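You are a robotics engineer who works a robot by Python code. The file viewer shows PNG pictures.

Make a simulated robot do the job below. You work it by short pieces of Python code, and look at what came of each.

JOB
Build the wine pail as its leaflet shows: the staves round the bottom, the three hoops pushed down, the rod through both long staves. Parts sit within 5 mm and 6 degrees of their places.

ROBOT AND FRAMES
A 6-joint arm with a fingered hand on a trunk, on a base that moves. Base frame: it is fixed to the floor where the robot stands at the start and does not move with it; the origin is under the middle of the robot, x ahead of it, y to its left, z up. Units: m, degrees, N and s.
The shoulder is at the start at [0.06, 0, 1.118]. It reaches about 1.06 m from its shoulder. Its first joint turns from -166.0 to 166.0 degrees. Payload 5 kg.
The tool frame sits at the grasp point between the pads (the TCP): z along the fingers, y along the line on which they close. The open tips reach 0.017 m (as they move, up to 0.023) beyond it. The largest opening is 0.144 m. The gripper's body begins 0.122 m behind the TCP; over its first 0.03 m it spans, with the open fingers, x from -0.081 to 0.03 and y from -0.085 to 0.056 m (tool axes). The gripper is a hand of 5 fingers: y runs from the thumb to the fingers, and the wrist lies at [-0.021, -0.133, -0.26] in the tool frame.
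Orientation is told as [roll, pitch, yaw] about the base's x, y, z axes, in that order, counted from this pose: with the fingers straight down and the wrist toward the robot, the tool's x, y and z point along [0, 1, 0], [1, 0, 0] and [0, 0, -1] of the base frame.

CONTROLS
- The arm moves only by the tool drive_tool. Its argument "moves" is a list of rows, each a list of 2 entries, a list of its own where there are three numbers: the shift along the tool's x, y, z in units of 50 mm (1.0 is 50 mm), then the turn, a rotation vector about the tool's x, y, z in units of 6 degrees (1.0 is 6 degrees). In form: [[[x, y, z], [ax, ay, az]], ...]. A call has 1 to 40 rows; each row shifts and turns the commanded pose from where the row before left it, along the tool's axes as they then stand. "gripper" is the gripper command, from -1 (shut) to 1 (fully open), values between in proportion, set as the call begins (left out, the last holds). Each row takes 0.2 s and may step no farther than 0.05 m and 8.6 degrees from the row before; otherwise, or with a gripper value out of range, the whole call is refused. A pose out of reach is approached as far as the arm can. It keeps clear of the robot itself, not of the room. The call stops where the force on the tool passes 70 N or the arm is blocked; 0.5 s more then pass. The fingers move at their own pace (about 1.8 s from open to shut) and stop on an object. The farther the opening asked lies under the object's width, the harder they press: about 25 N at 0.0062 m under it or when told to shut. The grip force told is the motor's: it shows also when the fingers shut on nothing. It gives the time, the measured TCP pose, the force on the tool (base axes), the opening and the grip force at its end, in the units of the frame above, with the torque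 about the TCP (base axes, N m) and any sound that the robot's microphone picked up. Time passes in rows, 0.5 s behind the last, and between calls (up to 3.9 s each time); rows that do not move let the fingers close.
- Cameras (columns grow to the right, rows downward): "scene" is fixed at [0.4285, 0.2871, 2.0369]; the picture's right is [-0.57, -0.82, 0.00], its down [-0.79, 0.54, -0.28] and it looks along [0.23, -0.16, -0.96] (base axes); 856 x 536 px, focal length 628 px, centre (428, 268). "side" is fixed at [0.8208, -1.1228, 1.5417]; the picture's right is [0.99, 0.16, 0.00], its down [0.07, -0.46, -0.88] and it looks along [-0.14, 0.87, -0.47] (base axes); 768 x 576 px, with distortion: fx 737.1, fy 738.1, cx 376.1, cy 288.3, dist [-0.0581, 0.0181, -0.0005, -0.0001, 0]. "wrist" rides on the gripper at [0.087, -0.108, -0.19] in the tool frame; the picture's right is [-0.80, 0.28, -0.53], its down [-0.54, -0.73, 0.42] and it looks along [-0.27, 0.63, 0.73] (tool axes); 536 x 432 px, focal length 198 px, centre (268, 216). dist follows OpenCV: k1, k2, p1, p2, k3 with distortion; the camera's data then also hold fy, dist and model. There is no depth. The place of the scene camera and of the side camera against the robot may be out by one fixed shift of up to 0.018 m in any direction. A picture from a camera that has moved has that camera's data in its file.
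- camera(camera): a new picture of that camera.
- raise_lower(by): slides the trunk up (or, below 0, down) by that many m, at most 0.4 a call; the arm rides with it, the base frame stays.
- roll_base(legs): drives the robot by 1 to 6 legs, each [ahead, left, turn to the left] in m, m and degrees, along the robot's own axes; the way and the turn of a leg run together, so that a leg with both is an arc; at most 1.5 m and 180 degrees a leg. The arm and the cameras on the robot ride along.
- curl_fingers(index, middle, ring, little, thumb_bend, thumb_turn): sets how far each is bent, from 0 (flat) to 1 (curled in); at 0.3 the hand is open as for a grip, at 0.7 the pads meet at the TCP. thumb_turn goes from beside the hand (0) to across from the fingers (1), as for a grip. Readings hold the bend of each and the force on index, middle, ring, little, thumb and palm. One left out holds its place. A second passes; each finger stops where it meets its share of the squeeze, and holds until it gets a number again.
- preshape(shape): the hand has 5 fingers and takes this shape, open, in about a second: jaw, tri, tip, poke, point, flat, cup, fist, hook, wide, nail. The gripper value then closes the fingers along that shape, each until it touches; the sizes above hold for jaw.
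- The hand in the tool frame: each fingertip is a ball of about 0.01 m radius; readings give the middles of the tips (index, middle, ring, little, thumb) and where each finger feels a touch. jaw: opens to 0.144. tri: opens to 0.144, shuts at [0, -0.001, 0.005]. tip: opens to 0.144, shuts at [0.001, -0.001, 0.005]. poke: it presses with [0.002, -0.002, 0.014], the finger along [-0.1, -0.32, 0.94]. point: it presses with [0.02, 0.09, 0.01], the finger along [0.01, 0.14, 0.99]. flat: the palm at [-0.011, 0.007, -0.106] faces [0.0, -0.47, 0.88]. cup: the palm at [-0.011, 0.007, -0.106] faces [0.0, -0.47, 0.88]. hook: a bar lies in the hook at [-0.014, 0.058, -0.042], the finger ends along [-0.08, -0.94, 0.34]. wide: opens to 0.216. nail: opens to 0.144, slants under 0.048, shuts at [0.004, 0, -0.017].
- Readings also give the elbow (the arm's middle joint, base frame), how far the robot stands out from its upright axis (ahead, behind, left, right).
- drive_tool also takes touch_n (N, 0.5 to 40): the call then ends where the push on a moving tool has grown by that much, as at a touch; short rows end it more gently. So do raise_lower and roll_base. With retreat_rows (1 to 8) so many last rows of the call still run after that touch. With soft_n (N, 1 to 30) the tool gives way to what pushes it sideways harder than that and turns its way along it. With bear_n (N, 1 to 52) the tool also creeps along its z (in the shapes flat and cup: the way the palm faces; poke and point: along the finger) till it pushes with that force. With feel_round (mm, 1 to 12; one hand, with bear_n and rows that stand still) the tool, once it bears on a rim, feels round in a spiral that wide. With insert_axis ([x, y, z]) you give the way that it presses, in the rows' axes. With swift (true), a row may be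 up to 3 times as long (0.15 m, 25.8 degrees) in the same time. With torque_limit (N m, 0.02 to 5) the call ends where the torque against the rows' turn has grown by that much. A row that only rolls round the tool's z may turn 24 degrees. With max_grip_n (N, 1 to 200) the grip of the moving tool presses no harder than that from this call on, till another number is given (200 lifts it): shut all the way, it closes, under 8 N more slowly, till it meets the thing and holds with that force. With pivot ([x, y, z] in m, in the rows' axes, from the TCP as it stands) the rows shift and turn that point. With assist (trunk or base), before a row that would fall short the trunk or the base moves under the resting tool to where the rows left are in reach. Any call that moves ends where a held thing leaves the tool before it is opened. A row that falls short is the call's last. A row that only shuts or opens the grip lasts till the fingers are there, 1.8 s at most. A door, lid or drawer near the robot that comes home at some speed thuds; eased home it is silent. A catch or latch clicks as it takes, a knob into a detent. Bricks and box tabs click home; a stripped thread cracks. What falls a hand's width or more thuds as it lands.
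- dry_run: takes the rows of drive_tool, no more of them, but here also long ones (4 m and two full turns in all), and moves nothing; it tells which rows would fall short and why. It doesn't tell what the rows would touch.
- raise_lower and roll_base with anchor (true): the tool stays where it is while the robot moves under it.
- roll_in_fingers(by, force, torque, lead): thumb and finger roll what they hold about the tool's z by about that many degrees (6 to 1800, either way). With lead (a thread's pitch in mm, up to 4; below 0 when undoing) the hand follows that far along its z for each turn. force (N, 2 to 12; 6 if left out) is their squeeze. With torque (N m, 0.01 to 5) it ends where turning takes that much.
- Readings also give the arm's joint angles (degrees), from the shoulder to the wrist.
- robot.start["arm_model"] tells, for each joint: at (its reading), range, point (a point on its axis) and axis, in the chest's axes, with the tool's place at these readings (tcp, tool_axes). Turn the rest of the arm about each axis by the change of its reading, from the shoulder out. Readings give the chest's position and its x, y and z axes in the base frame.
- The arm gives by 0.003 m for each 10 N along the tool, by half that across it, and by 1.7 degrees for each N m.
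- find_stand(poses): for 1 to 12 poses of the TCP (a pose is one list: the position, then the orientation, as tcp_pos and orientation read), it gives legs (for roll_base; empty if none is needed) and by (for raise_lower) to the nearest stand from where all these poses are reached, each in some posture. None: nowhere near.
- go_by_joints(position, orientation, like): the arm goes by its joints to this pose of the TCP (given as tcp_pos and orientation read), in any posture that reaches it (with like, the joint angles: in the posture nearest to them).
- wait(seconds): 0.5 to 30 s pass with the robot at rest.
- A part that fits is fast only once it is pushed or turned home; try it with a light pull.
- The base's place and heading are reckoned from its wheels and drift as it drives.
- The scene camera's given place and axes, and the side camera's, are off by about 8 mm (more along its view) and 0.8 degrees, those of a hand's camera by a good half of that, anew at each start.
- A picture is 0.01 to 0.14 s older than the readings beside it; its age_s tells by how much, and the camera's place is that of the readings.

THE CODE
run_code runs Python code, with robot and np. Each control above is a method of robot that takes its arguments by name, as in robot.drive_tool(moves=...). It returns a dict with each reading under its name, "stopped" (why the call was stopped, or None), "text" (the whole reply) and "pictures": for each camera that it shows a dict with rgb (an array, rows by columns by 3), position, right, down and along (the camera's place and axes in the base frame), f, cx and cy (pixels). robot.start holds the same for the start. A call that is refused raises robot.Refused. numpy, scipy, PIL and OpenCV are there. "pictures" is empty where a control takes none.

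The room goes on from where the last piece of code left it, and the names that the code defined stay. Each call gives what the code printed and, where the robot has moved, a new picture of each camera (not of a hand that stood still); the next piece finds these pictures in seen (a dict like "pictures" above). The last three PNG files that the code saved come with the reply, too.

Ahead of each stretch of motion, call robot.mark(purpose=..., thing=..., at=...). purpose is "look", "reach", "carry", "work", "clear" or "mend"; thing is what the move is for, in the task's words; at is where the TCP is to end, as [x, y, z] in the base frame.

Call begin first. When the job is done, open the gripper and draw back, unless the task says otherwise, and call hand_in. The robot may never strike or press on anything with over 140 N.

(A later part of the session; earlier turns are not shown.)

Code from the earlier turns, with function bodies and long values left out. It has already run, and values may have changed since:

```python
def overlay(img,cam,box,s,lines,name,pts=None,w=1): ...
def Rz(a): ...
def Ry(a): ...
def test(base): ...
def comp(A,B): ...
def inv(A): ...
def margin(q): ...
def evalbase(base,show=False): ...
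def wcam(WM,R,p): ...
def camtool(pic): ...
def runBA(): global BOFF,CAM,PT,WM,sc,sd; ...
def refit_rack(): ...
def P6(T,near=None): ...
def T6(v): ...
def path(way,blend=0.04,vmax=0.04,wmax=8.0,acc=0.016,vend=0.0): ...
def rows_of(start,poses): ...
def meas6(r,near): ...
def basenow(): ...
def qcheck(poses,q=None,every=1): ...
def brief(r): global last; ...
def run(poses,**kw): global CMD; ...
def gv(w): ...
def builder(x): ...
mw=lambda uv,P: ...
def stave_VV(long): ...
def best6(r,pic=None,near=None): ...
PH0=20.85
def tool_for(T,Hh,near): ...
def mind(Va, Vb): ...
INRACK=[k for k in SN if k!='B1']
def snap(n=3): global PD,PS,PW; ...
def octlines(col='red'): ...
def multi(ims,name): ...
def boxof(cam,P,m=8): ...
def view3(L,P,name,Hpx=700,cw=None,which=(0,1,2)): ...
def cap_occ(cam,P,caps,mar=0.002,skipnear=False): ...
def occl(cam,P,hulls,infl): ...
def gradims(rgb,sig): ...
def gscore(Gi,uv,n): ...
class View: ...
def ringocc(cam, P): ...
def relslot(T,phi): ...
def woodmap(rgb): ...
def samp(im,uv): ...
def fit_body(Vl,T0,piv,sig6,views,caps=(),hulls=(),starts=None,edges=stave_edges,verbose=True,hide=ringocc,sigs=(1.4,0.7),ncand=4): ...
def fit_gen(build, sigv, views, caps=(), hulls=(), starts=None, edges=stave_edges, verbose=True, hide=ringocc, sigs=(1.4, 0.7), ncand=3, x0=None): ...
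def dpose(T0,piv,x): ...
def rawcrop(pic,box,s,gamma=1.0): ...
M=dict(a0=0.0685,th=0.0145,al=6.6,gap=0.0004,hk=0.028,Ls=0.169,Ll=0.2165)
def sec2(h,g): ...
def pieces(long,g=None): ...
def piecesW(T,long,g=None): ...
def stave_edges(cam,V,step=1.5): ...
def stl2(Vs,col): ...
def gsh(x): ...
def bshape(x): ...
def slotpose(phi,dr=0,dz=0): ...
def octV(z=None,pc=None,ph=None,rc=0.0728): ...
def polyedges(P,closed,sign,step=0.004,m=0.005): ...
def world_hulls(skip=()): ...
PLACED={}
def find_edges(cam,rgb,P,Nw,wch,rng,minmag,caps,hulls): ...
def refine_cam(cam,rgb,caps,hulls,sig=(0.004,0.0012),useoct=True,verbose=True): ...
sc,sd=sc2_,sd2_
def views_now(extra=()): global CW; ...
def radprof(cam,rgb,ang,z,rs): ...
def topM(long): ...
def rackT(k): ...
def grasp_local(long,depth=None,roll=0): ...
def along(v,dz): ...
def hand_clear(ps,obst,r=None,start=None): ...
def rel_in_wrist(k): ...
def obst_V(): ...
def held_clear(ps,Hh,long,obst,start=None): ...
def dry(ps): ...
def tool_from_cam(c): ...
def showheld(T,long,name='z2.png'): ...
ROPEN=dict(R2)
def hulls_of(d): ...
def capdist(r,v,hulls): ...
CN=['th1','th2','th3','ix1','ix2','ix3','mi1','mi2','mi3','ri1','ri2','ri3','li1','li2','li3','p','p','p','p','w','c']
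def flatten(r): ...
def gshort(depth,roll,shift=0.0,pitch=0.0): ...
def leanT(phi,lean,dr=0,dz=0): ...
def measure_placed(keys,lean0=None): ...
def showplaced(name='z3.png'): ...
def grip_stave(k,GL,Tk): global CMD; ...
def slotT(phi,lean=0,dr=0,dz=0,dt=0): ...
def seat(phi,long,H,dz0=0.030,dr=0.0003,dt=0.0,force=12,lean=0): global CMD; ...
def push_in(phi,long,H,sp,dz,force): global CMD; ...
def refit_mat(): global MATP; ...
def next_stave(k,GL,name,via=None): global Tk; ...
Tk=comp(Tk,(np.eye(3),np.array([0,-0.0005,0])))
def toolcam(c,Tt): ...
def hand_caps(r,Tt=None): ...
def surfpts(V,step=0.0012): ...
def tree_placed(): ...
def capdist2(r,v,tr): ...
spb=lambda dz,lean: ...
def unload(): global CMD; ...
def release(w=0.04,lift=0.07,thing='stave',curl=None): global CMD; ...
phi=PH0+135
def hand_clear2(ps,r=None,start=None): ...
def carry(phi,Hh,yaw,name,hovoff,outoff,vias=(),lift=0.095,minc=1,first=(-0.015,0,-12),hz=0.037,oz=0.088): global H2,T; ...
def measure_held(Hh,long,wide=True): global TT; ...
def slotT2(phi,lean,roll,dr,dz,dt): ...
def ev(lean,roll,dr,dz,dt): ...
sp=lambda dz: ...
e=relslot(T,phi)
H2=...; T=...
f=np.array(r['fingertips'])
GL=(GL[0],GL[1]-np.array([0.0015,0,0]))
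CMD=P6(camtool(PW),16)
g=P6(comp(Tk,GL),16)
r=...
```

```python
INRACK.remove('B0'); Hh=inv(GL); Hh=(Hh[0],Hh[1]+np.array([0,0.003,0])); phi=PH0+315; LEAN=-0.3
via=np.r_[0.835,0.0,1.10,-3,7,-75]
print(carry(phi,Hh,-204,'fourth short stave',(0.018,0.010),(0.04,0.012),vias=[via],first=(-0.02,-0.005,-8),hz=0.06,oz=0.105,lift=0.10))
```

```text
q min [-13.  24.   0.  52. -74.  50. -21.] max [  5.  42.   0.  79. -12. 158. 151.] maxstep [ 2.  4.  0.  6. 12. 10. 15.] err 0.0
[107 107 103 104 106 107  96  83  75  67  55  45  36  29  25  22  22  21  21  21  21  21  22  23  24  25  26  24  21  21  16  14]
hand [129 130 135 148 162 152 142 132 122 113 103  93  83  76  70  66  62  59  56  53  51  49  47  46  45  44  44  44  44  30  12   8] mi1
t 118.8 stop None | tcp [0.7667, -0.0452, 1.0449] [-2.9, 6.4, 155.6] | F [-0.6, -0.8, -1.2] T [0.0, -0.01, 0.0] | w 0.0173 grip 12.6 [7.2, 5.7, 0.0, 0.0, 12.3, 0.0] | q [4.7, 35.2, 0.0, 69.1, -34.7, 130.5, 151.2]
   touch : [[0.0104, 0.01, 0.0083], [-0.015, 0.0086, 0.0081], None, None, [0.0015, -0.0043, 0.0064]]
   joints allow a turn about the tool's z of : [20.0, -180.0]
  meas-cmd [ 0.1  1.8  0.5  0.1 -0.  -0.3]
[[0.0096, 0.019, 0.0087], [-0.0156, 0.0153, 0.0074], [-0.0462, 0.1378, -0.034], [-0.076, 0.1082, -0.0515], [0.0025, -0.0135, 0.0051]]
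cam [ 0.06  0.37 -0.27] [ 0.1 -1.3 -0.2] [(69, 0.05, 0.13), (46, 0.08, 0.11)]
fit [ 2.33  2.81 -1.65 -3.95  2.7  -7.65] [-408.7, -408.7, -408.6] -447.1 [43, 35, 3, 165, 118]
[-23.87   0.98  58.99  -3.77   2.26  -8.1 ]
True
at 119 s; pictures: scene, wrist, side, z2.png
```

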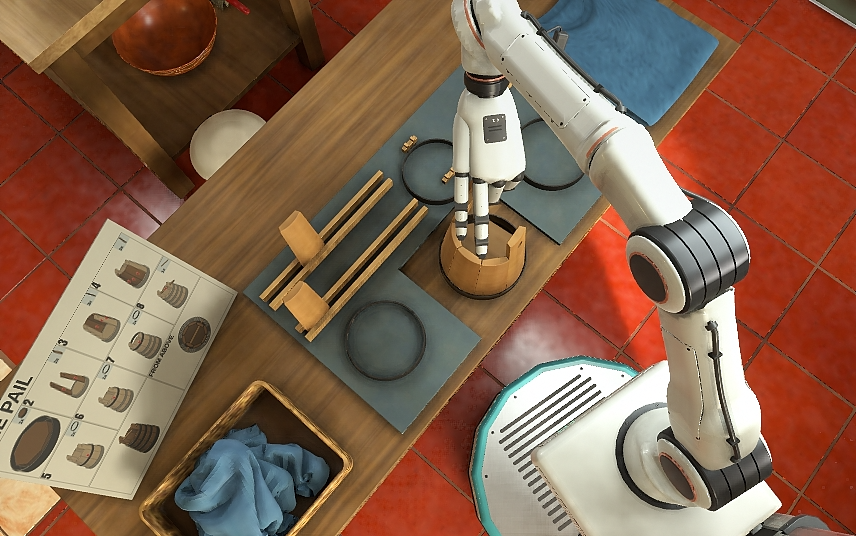

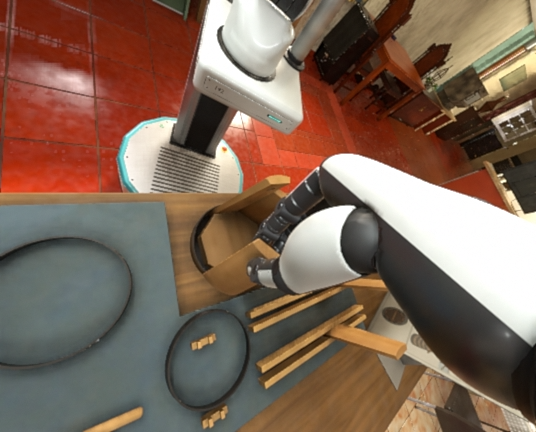

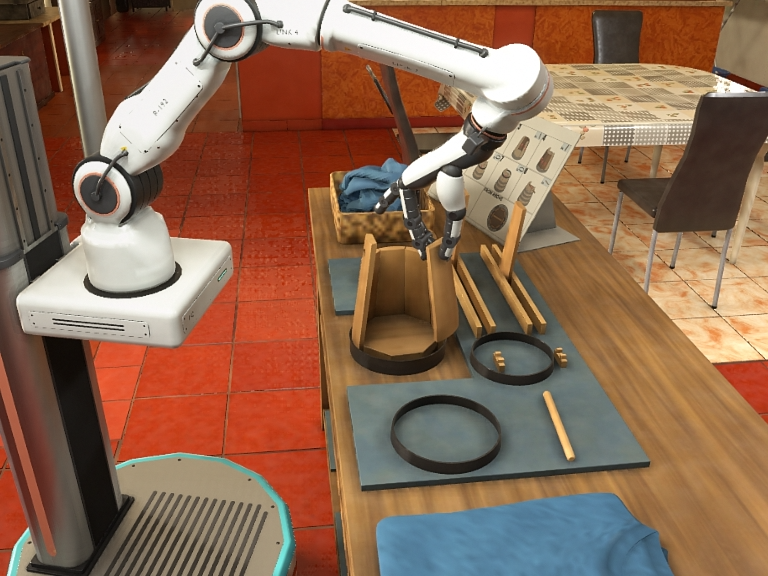

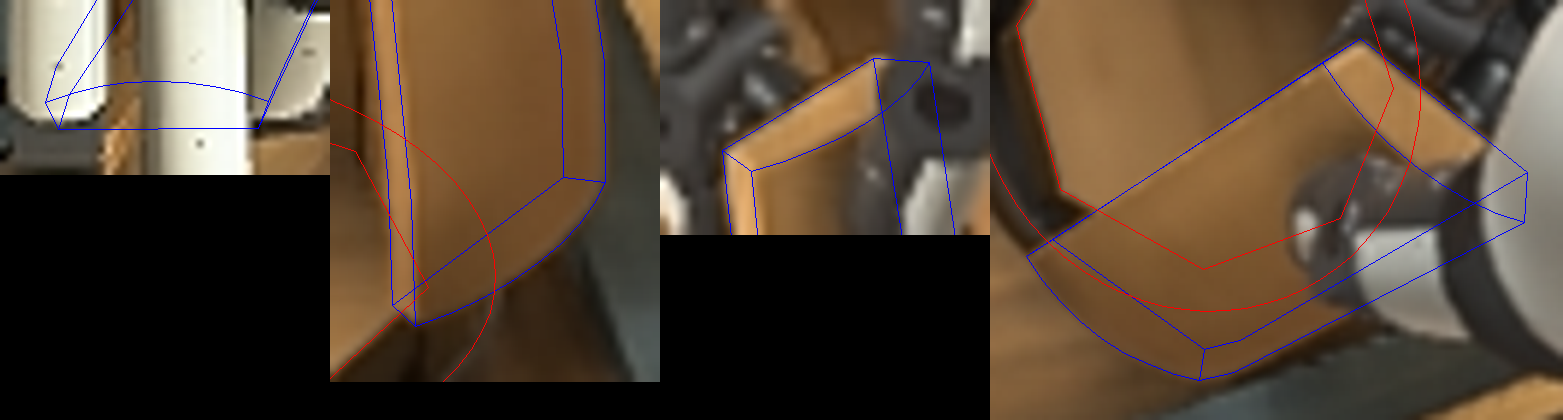

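```python
PLACED[111]=(slotT(PH0+90,0.2,0.0009),False); PLACED[66]=(slotT(PH0+45,0.4,0.0009),False); PLACED[156]=(slotT(PH0+135,0.0,0.0005),False)
Ri,pi_=inv(H2); print('tips',(np.array(last['fingertips'])[[0,1,4]]@Ri.T+pi_)-topM(False))
CMD=P6(TT,CMD[5])
W=[CMD]+[tool_for(slotT2(phi,*a),H2,-200) for a in [(-0.3,-0.5,0.008,0.046,0.006),(-0.3,-0.3,0.002,0.033,0.002)]]
ps=path(W,blend=0.008,vmax=0.012,acc=0.008,wmax=3); c=tool_for(slotT(phi,-0.3,0.0003,0,0.0005),H2,-200)
qcheck(np.r_[ps,[c]]); h=held_clear(np.r_[ps,[c]],H2,False,obst_V()); print(h); d=hand_clear2(np.r_[ps,[(ps[-1]+c)/2,c]])
if h[:-1].min()>=0 and d.min()>-2:
    r=run(ps); print(r['fingertips'])
    snap(); T,H2=measure_held(H2,False,False); print(relslot(T,phi))
    T,H2,ok=seat(phi,False,H2,dz0=0.029,lean=-0.3,dr=0.0002,dt=0.0005,force=15); print(ok)
    showheld(T,False)
```

```text
tips [[ 0.0047  0.0135 -0.0171]
 [ 0.0046 -0.012  -0.0159]
 [-0.0262  0.0019 -0.0115]]
q min [  1.  36.   0.  66. -43. 127. 144.] max [  4.  40.   0.  71. -36. 137. 151.] maxstep [1. 1. 0. 2. 4. 6. 4.] err 0.0
[15 12  8  6  3  1 -2]
hand [ 4  4  4  4  0 -1 -1  0] mi1
t 120.3 stop None | tcp [0.7579, -0.0346, 1.0194] [0.2, 3.6, 164.0] | F [0.9, -0.3, 0.0] T [0.02, -0.01, -0.01] | w 0.0173 grip 12.8 [7.3, 5.6, 0.0, 0.0, 12.4, 0.0] | q [1.3, 38.4, 0.0, 68.5, -41.3, 133.6, 145.2]
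   touch : [[0.0103, 0.0113, 0.0085], [-0.0145, 0.0082, 0.0081], None, None, [0.0009, -0.0042, 0.0057]]
   joints allow a turn about the tool's z of : [20.0, -180.0]
  meas-cmd [-0.2 -2.8  0.7 -0.2  0.1  0.2]
[[0.0096, 0.019, 0.0087], [-0.0156, 0.0153, 0.0074], [-0.0462, 0.1378, -0.034], [-0.076, 0.1082, -0.0515], [0.0025, -0.0135, 0.0051]]
cam [-0.06  0.28 -0.25] [-0.2 -1.2 -0.7] [(72, 0.01, 0.13), (46, 0.03, 0.08)]
fit [ 0.07 -0.04  0.37 -0.35  0.05  0.05] [-452.2, -452.1, -452.1] -451.7 [1, 41, 35, 164, 117]
[-3.23  1.36 32.56 -0.4  -0.12  0.24]
t 121.1 stop None | tcp [0.7576, -0.0304, 1.0158] [0.9, 3.4, 164.0] | F [-0.1, 0.3, -1.4] T [0.0, 0.03, -0.01] | w 0.0173 grip 12.7 [7.1, 5.6, 0.1, 0.1, 12.5, 0.0] | q [0.9, 38.5, 0.0, 68.9, -41.1, 133.1, 146.2]
   touch : [[0.01, 0.0109, 0.0082], [-0.0147, 0.0075, 0.0086], None, None, [0.0002, -0.0035, 0.0066]]
   joints allow a turn about the tool's z of : [20.0, -180.0]
  meas-cmd [ 0.2 -1.4  1.5 -0.2  0.1  0.2]
cam [-0.04  0.18 -0.29] [-0.3 -0.8 -1.4] [(72, 0.05, 0.13), (46, 0.05, 0.09)]
fit [-0.01  0.06 -0.25 -0.05  0.   -0.07] [-450.2, -450.1, -450.0] -450.3 [1, 41, 35, 162, 117]
before entry [-0.34  0.33 29.31 -0.05 -0.31  0.16]
t 123.8 stop None | tcp [0.7558, -0.0284, 0.9813] [0.8, 3.3, 163.5] | F [-0.4, -0.3, 4.3] T [0.01, 0.05, 0.0] | w 0.0186 grip 6.6 [3.5, 3.3, 0.0, 0.0, 5.7, 0.0] | q [0.9, 40.1, 0.0, 71.2, -36.6, 126.6, 150.3]
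   touch : [[0.01, 0.0079, 0.008], [-0.0136, 0.0049, 0.0062], None, None, [0.0011, -0.0081, 0.0059]]
   joints allow a turn about the tool's z of : [20.0, -180.0]
  meas-cmd [-1.6  0.6  3.7 -0.3 -0.  -0.4]
cam [-0.05  0.3  -0.18] [-0.3 -1.5 -1.3] [(67, -0.01, 0.13), (46, -0.01, 0.04)]
fit [-0.4  -0.65  0.23  0.16 -0.21  0.65] [-272.9, -272.9, -272.9] -274.8 [1, 125, 100]
after [ 1.57 -0.41 -4.4   0.09 -0.51  0.21]
True
at 124 s; pictures: scene, wrist, side, z2.png
```

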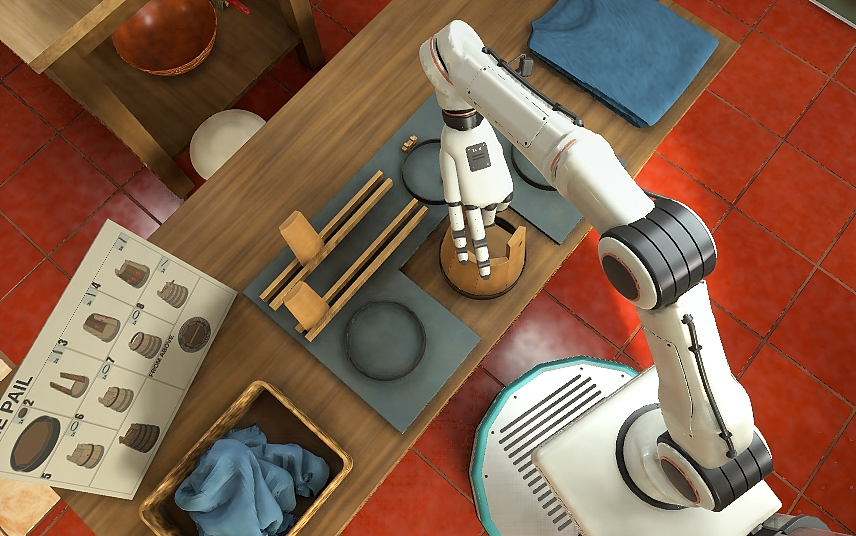

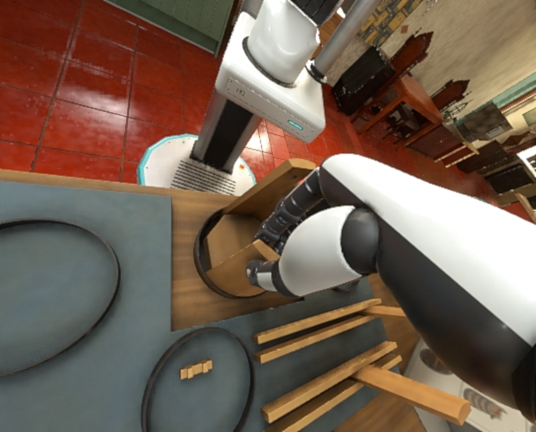

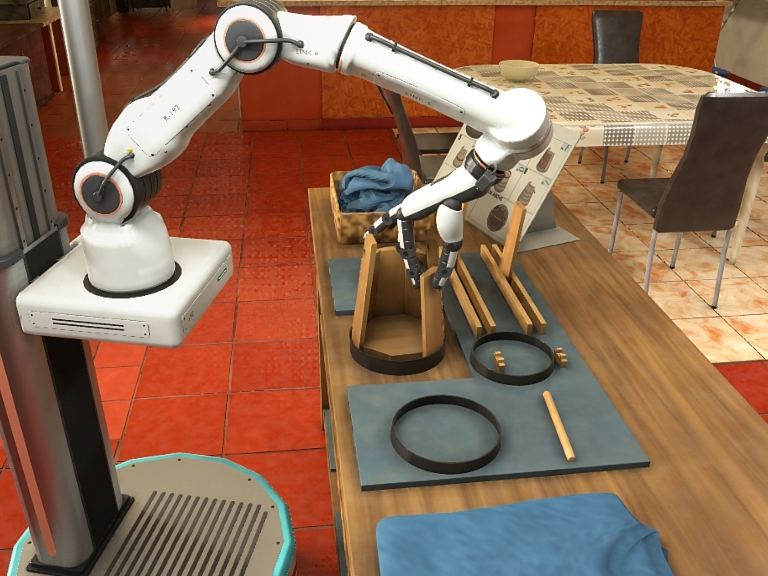

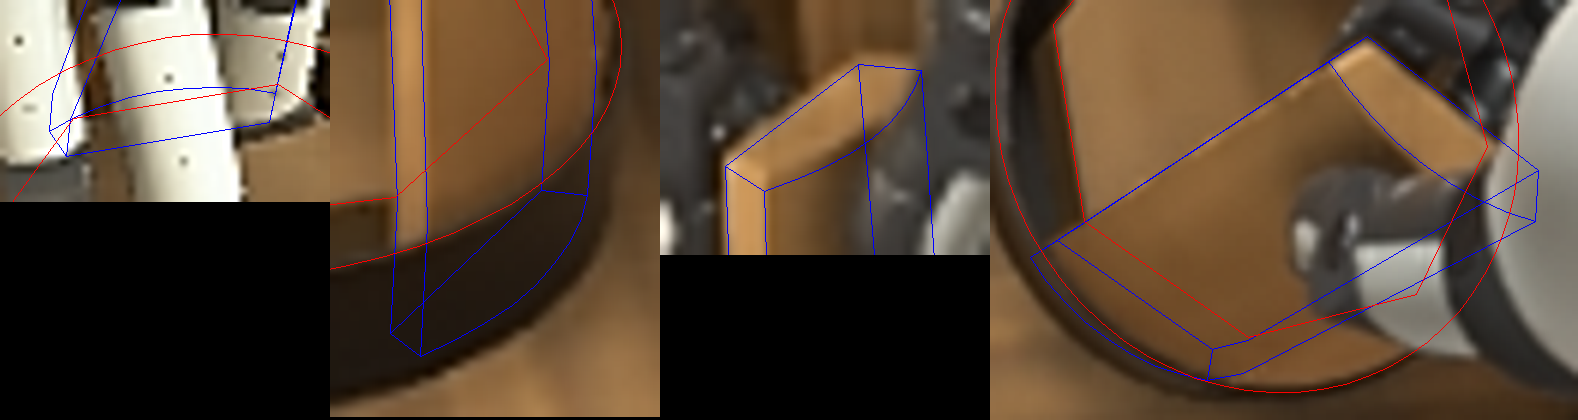

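```python
PLACED[336]=(slotT(phi,0.2,0.0),False)
robot.mark(purpose='clear',thing='fourth short stave',at=list(np.array(last['tcp_pos'])+[-0.01,0,0.1]))
r=robot.curl_fingers(index=0.6,middle=0.6,thumb_bend=0.6); brief(r); print(r['bend'],r['fingertips'])
f=np.array(r['fingertips'])
if min(f[0,1],f[1,1])>0.019 and f[4,1]<-0.022 and max(r['finger forces'])<1:
    CMD=meas6(last,CMD[5]); ax=Rz(phi+180)@Ry(M['al']-1)@np.array([0,0,1.]); top=CMD+np.r_[ax*0.11,0,0,0]
    ps=path([CMD,top],vend=0.015); hand_clear2(ps); run(ps); print(last['fingertips'])
    GL=gshort(0.007,-7,0.001); k='B2'
    g=P6(comp(rackT(k),GL),16); ax=rackT(k)[0]@Ry(M['al'])@np.array([0,0,1.])
    pre=g+np.r_[ax*0.025,0,0,0]; hi=g+np.r_[ax*0.075,0,0,0]
    ps=path([CMD,np.r_[0.745,0.03,1.10,0,5,-110],np.r_[0.82,0.18,1.095,-4,7,-15],hi,pre],blend=[0.15,0.1,0.04]); qcheck(ps)
    d=hand_clear2(ps,ROPEN)
    if d.min()>4 and dry(ps):
        robot.mark(purpose='reach',thing='fifth short stave',at=list(g[:3]))
        r=run(ps,gripper=gv(0.04)); print(r['shape'],r['bend'],r['fingertips']); snap(); measure_placed([336,21]); showplaced()
        Tk=rel_in_wrist(k); view3(stl2(piecesW(Tk,False),'blue'),np.concatenate(piecesW(Tk,False)),'z2.png',400,None,(2,))
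```

```text
t 125.1 stop None | tcp [0.7568, -0.0294, 0.9795] [0.8, 3.3, 163.5] | F [0.1, 0.0, -0.4] T [0.01, 0.0, -0.01] | w 0.0479 grip 0.0 [0.0, 0.1, 0.0, 0.0, 0.0, 0.0] | q [0.9, 40.2, 0.0, 71.5, -36.4, 126.0, 150.6]
   mean force : [-0.73, 0.26, 0.21]
[0.56, 0.6, 0.0, 0.0, 0.48, 1.0] [[0.0092, 0.032, 0.0087], [-0.0149, 0.0277, 0.006], [-0.0462, 0.1378, -0.034], [-0.076, 0.1082, -0.0515], [0.0006, -0.03, 0.0037]]
hand [ 8  8  9 10 27] mi1
t 126.7 stop None | tcp [0.7454, -0.0235, 1.0891] [0.7, 3.3, 163.5] | F [0.0, 0.2, -0.4] T [0.01, -0.01, 0.0] | w 0.0427 grip 0.0 [0.0, 0.0, 0.1, 0.1, 0.1, 0.0] | q [0.5, 34.3, 0.0, 65.4, -51.3, 148.1, 137.0]
   joints allow a turn about the tool's z of : [30.0, -180.0]
  meas-cmd [-1.4  1.4  0.1 -0.1  0.   0. ]
[[0.0095, 0.0278, 0.0054], [-0.0149, 0.0277, 0.006], [-0.0462, 0.1378, -0.034], [-0.076, 0.1082, -0.0515], [0.0006, -0.03, 0.0037]]
q min [-27.  17.   0.  62. -67.  56.  -2.] max [  0.  40.   0.  89. -29. 151. 134.] maxstep [ 2.  6.  0.  8.  4.  5. 10.] err 0.0
hand [ 37  38  39  41  41  42  42  41  40  39  39  39  39  40  40  42  48  57  68  81  96 112 130 109  86  64  53  37  20  13] th1
t 133.1 stop None | tcp [0.9119, 0.2873, 1.0184] [-6.7, 8.0, 16.3] | F [0.2, 0.4, -0.1] T [0.04, 0.02, -0.01] | w 0.0412 grip 0.1 [0.0, 0.0, 0.0, 0.0, 0.0, 0.0] | q [-26.7, 39.8, 0.0, 65.1, -28.9, 56.0, -0.3]
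   joints allow a turn about the tool's z of : [60.0, -60.0]
  meas-cmd [1.2 0.6 1.5 0.3 0.  0.4]
tri [0.59, 0.59, 0.95, 0.96, 0.58, 1.0] [[0.0118, 0.0294, 0.0063], [-0.0134, 0.0307, 0.0062], [-0.0357, -0.0099, -0.0786], [-0.0521, -0.0114, -0.0884], [0.0007, -0.0319, 0.0038]]
cam [-0.07  0.03 -0.11] [-0.4  2.2 -0.1] [(52, 0.02, 0.21)]
placed 336 [-0.81  0.02 -1.27 -0.52 -0.01 -1.48]
placed 21 [-1.53  2.05 -0.    0.15  0.69 -1.23]
fit [-0.43 -3.46 -0.02 -0.36  0.21  0.03] [-153.9, -153.9] -143.5 [21, 115]
at 133 s; pictures: scene, wrist, side, z3.png, z2.png
```

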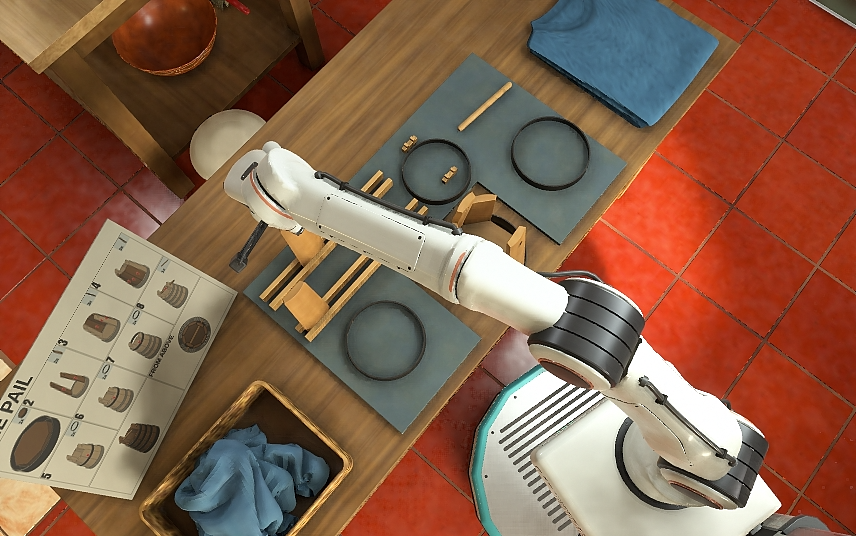

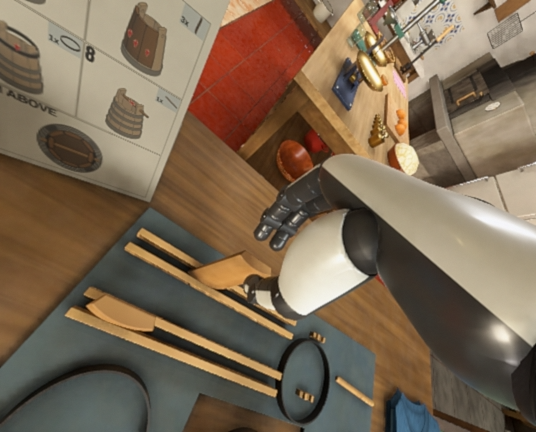

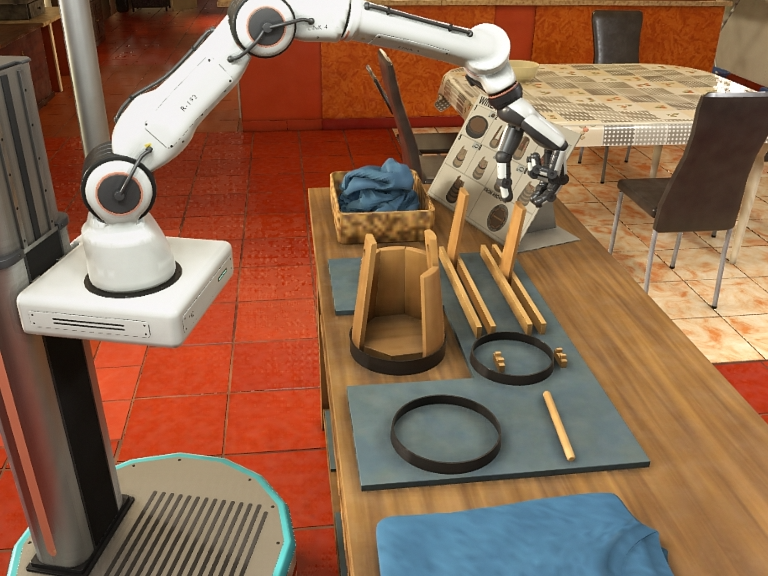

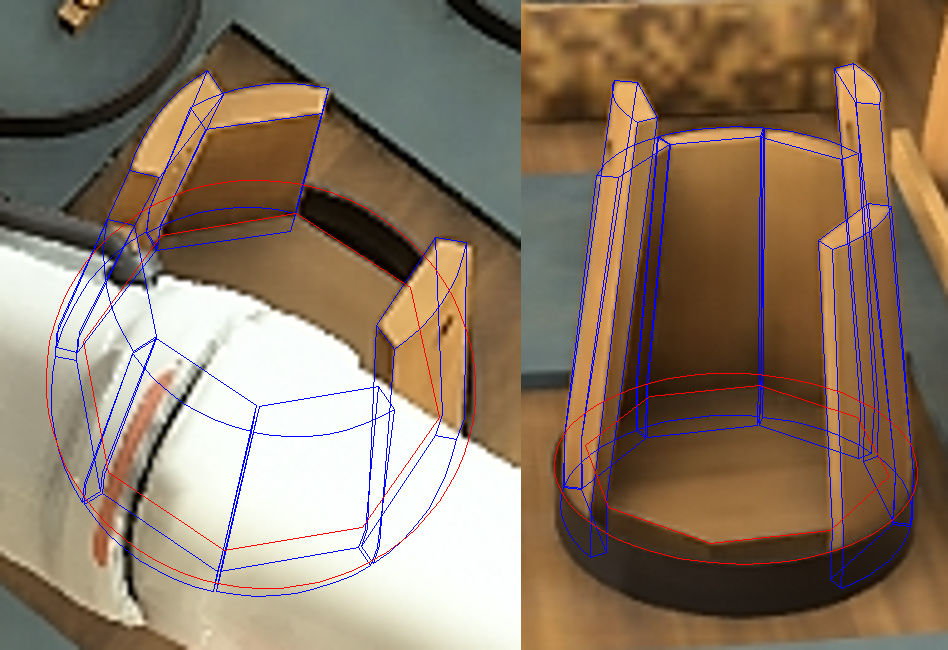

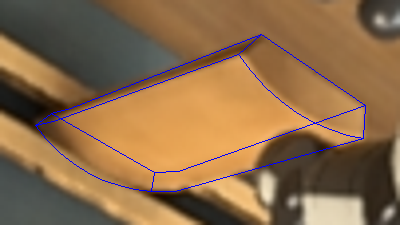

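```python
Tk=comp(Tk,(np.eye(3),np.array([0.0003,0.0025,0.0015])))
Hh=grip_stave('B2',GL,Tk); phi=PH0+270; LEAN=-0.6
vias=[np.r_[0.845,0.08,1.085,-7,7,45],np.r_[0.81,-0.075,1.08,-7,6.5,85]]
print(carry(phi,Hh,111,'fifth short stave',(0.008,0.004),(0.035,0.0),vias=vias,first=(-0.01,-0.015,3),hz=0.04,oz=0.085,lift=0.09))
```

```text
t 134.1 stop None | tcp [0.9077, 0.2876, 0.9914] [-7.4, 8.2, 15.5] | F [0.4, -0.7, 0.2] T [0.01, 0.01, 0.0] | w 0.0412 grip 0.0 [0.1, 0.0, 0.1, 0.0, 0.1, 0.1] | q [-27.0, 40.6, 0.0, 67.6, -30.0, 52.7, 3.3]
   joints allow a turn about the tool's z of : [60.0, -60.0]
  meas-cmd [ 0.2  2.8 -2.3 -0.   0.  -0.4]
t 135.8 stop None | tcp [0.9079, 0.2877, 0.9913] [-7.5, 8.2, 15.5] | F [0.1, 0.5, 0.5] T [0.02, -0.04, -0.02] | w 0.0106 grip 24.4 [5.9, 5.9, 0.0, 0.0, 11.8, 0.1] | q [-27.1, 40.6, 0.0, 67.6, -30.0, 52.7, 3.3]
   mean force : [0.14, 0.22, 0.15]
   touch : [[0.012, 0.0042, 0.0066], [-0.012, 0.0038, 0.0044], None, None, [0.0001, -0.0098, 0.0045]]
   joints allow a turn about the tool's z of : [60.0, -60.0]
[[0.0121, 0.0111, 0.0059], [-0.0118, 0.012, 0.006], [-0.0356, -0.0098, -0.0808], [-0.0507, -0.0106, -0.089], [0.0007, -0.0194, 0.0044]]
q min [ -27.   17.    0.   64.  -30.   53. -167.] max [ 17.  40.   0.  96.  11. 101.   1.] maxstep [ 5.  5.  0.  7.  7.  8. 17.] err 0.0
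[ 80  81  72  76  97 121  95  68  36  22  15  17  24  27  31  19   8   7]
hand [ 79  87  99 117 134 153 123  95  74  64  58  53  50  48  46  35  19  13] ix2
t 140.0 stop None | tcp [0.7155, -0.0631, 1.0224] [-7.1, 5.9, 110.3] | F [-1.4, 0.3, -1.3] T [-0.03, 0.03, 0.02] | w 0.0101 grip 25.2 [11.1, 11.2, 0.1, 0.0, 22.1, 0.1] | q [14.8, 18.7, 0.0, 97.1, 0.2, 95.7, -166.0]
   touch : [[0.0127, 0.0031, 0.0052], [-0.0115, 0.0056, 0.0045], None, None, [-0.0001, -0.0106, 0.0036]]
   joints allow a turn about the tool's z of : [100.0, 0.0]
  meas-cmd [-2.1  2.2 -3.7 -0.1 -0.2 -0.6]
[[0.0119, 0.0122, 0.0056], [-0.0118, 0.012, 0.006], [-0.0358, -0.0059, -0.0928], [-0.0523, -0.0078, -0.0998], [0.0007, -0.0176, 0.0044]]
cam [ 0.03  0.2  -0.14] [-1.7 -1.7 -0.2] [(88, 0.02, 0.12), (23, 0.13, 0.13)]
fit [ 0.51 -0.84  2.5   1.04  0.48  1.06] [-447.6, -447.5, -447.3] -445.7 [7, 40, 35, 17, 119, 124]
[-5.51  7.66 38.62  1.1  -0.32  0.52]
True
at 140 s; pictures: scene, wrist, side, z2.png
```

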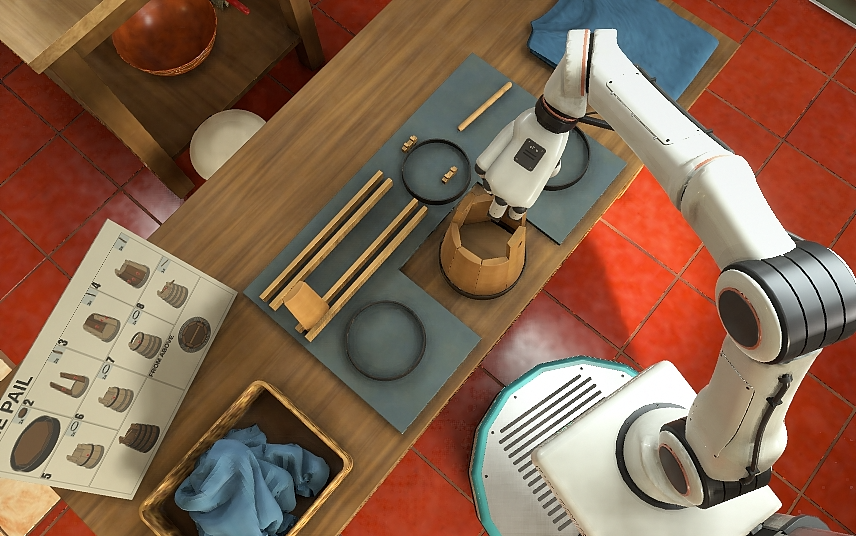

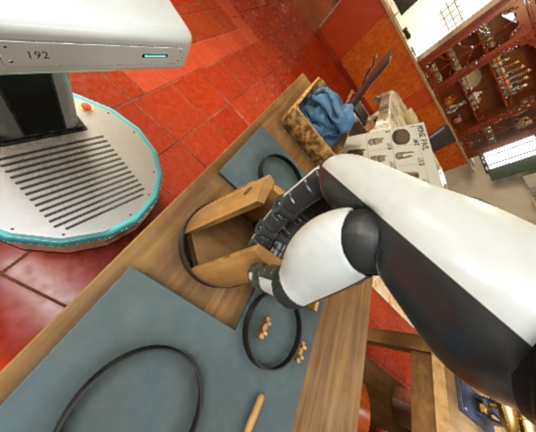

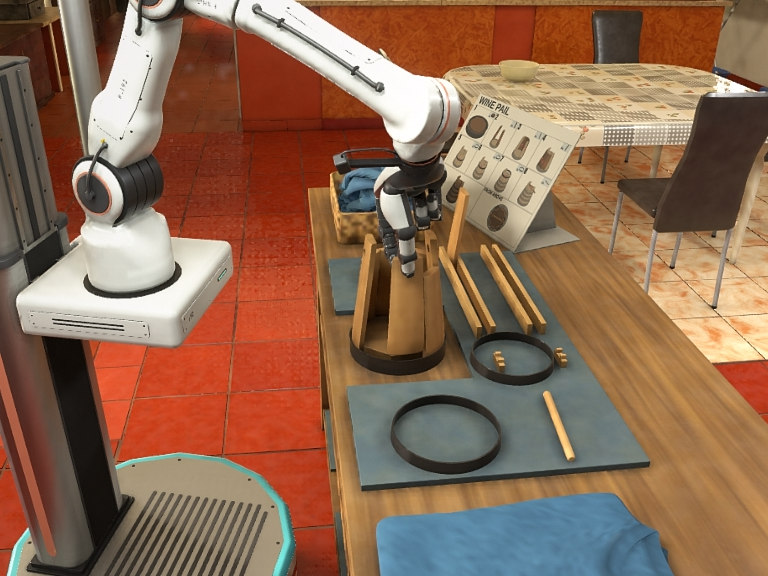

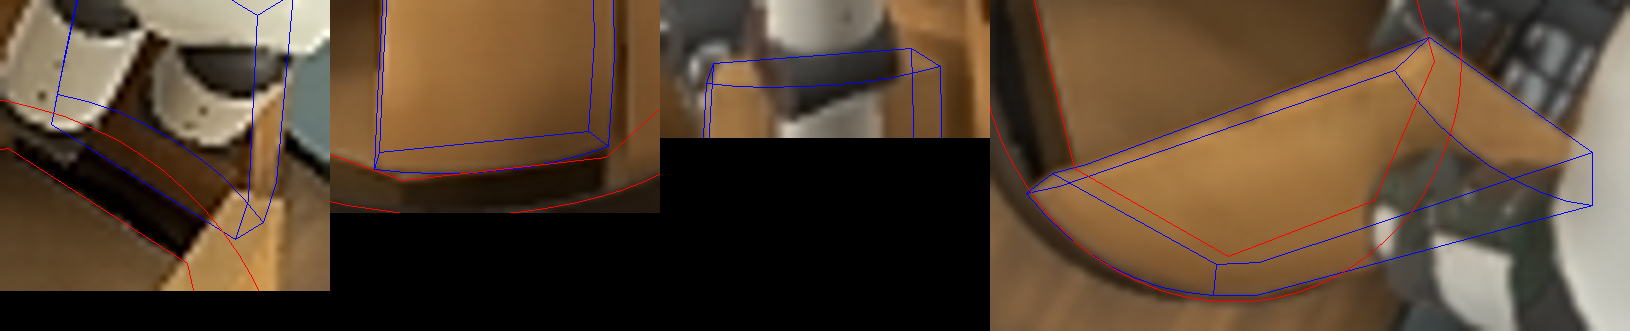

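```python
tr=tree_placed()
for dz in(0.03,0.005,0):
    v=tool_for(slotT(phi,-0.8,0,dz),H2,111); dd=capdist2(last,v,tr); i=np.argsort(dd)[:3]; print(dz,[(CN[j],round(float(dd[j]),1)) for j in i])
qcheck(np.array([tool_for(slotT(phi,-0.8,0,dz),H2,111) for dz in(0.03,0)]))
if dd.min()>-2.5:
    T,H2,ok=seat(phi,False,H2,dz0=0.029,lean=-0.8,dr=0.0,dt=0.0,force=15); print(ok)
    showheld(T,False)
```

```text
0.03 [('mi1', 10.1), ('ix2', 13.2), ('ix3', 13.7)]
0.005 [('ri2', 0.3), ('ri3', 0.3), ('mi1', 1.9)]
0 [('ri2', -0.4), ('ri3', -0.4), ('mi1', 2.4)]
q min [  15.   19.    0.   98.    2.   89. -166.] max [  15.   21.    0.  100.    5.   93. -166.] maxstep [0. 2. 0. 2. 2. 4. 0.] err 0.0
t 141.0 stop None | tcp [0.7192, -0.057, 1.0132] [-7.8, 5.4, 109.7] | F [0.4, -1.0, -0.9] T [-0.03, 0.03, -0.01] | w 0.0101 grip 25.5 [11.2, 11.1, 0.0, 0.0, 22.3, 0.0] | q [14.5, 19.3, 0.0, 97.8, 2.4, 93.6, -165.7]
   touch : [[0.0119, 0.0035, 0.0048], [-0.0117, 0.0049, 0.0052], None, None, [0.0001, -0.01, 0.0045]]
   joints allow a turn about the tool's z of : [100.0, -10.0]
  meas-cmd [ 1.1  0.6  0.6  0.2 -0.   0. ]
cam [-0.03  0.16 -0.03] [-0.8 -0.9 -0.8] [(83, -0.02, 0.12), (22, 0.14, 0.14)]
fit [-0.01 -0.26  0.06  0.53  0.22 -0.24] [-433.5, -433.3, -433.3] -432.1 [8, 40, 36, 15, 118, 124]
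before entry [-0.51  0.69 29.46  0.81 -0.59 -0.27]
t 143.4 stop None | tcp [0.7179, -0.0576, 0.9822] [-8.9, 5.2, 110.0] | F [-1.4, 2.3, 10.7] T [-0.03, 0.03, -0.03] | w 0.01 grip 24.7 [13.0, 12.2, 0.0, 0.0, 24.9, 0.1] | q [15.0, 20.9, 0.0, 100.5, 5.4, 88.8, -167.3]
   touch : [[0.0125, 0.0049, 0.0048], [-0.0117, 0.005, 0.0043], None, None, [0.0006, -0.0099, 0.0038]]
   joints allow a turn about the tool's z of : [100.0, 0.0]
  meas-cmd [ 0.1  0.1  6.6 -0.3  0.   0.1]
cam [-0.04  0.1  -0.12] [-1.6 -0.8 -0.8] [(83, -0.05, 0.13), (23, 0.13, 0.13)]
fit [ 0.19  0.07  0.37  0.7   0.47 -0.01] [-283.5, -283.4, -283.4] -283.8 [3, 115, 127]
after [-1.02  2.09 -1.66  0.48 -0.42  0.14]
True
at 143 s; pictures: scene, wrist, side, z2.png
```

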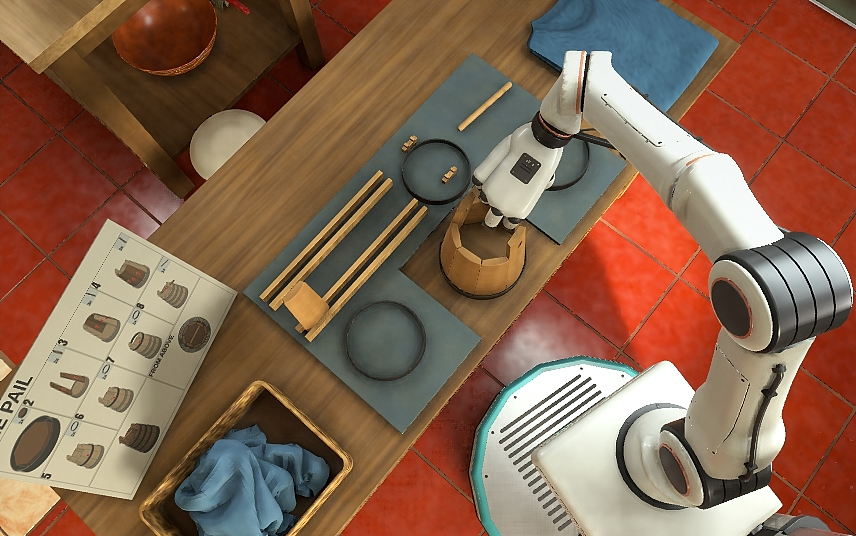

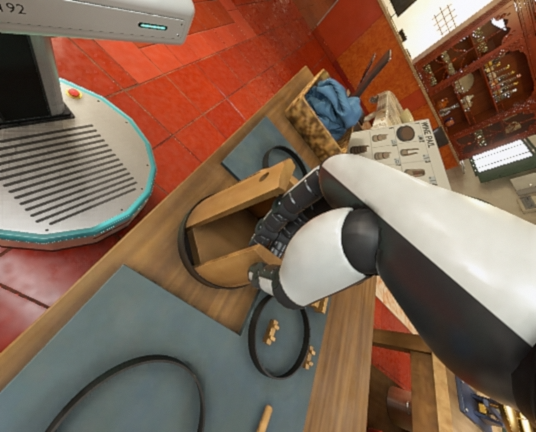

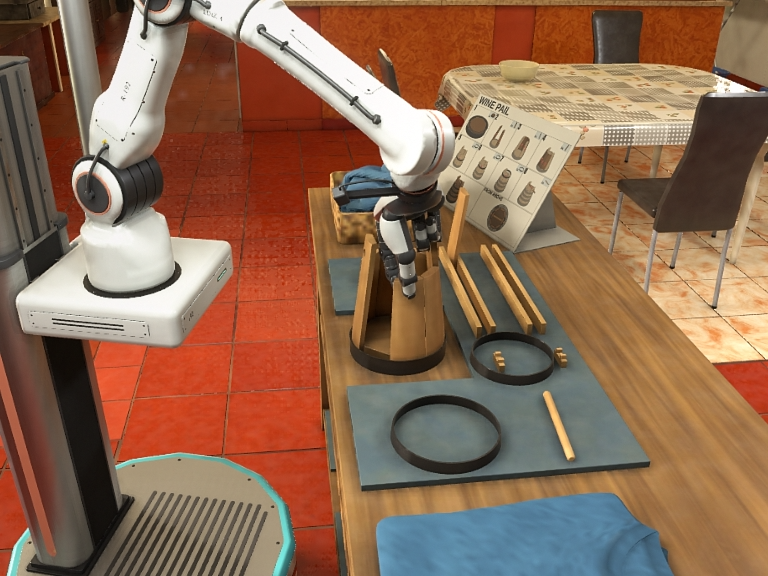

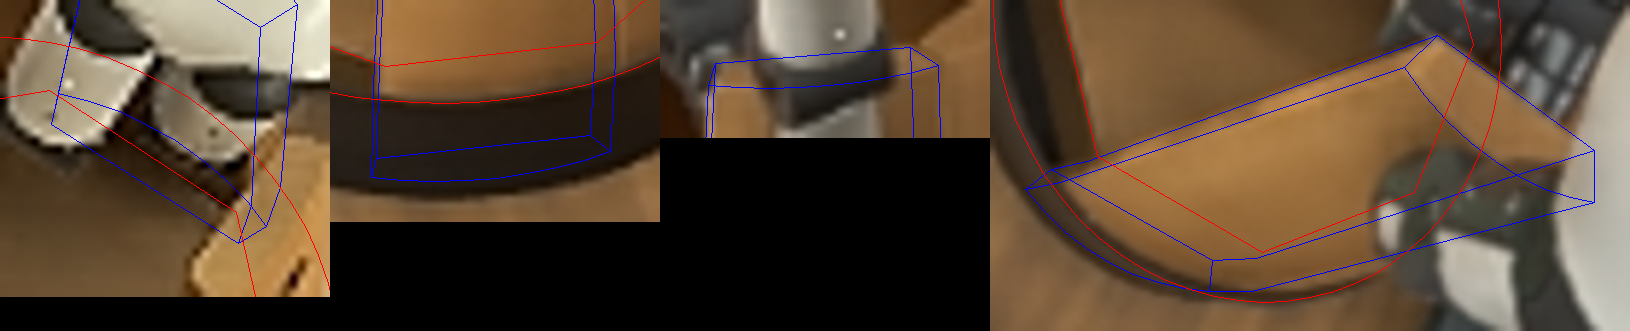

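```python
PLACED[291]=(T,False)
L=octlines()+stl2(piecesW(slotT(PH0+225),False),'green')[2:]
multi([rawcrop(PD,(345,270,450,378),8,0.8),overlay(PD['rgb'],sd,(345,270,450,378),8,L+sum([stl2(piecesW(slotT(PH0+a),a in(0,180)),'blue')[2:] for a in(180,270,315)],[]),None)],'z1.png')
multi([rawcrop(PW,(170,190,270,300),8,0.7),overlay((255*(PW['rgb']/255.)**0.7).astype(np.uint8),CW,(170,190,270,300),8,octlines()+sum([stl2(piecesW(slotT(PH0+a),a in(0,180)),'blue')[2:] for a in(180,270)],[]),None)],'z2.png')
```

```text
at 143 s; pictures: z1.png, z2.png
```

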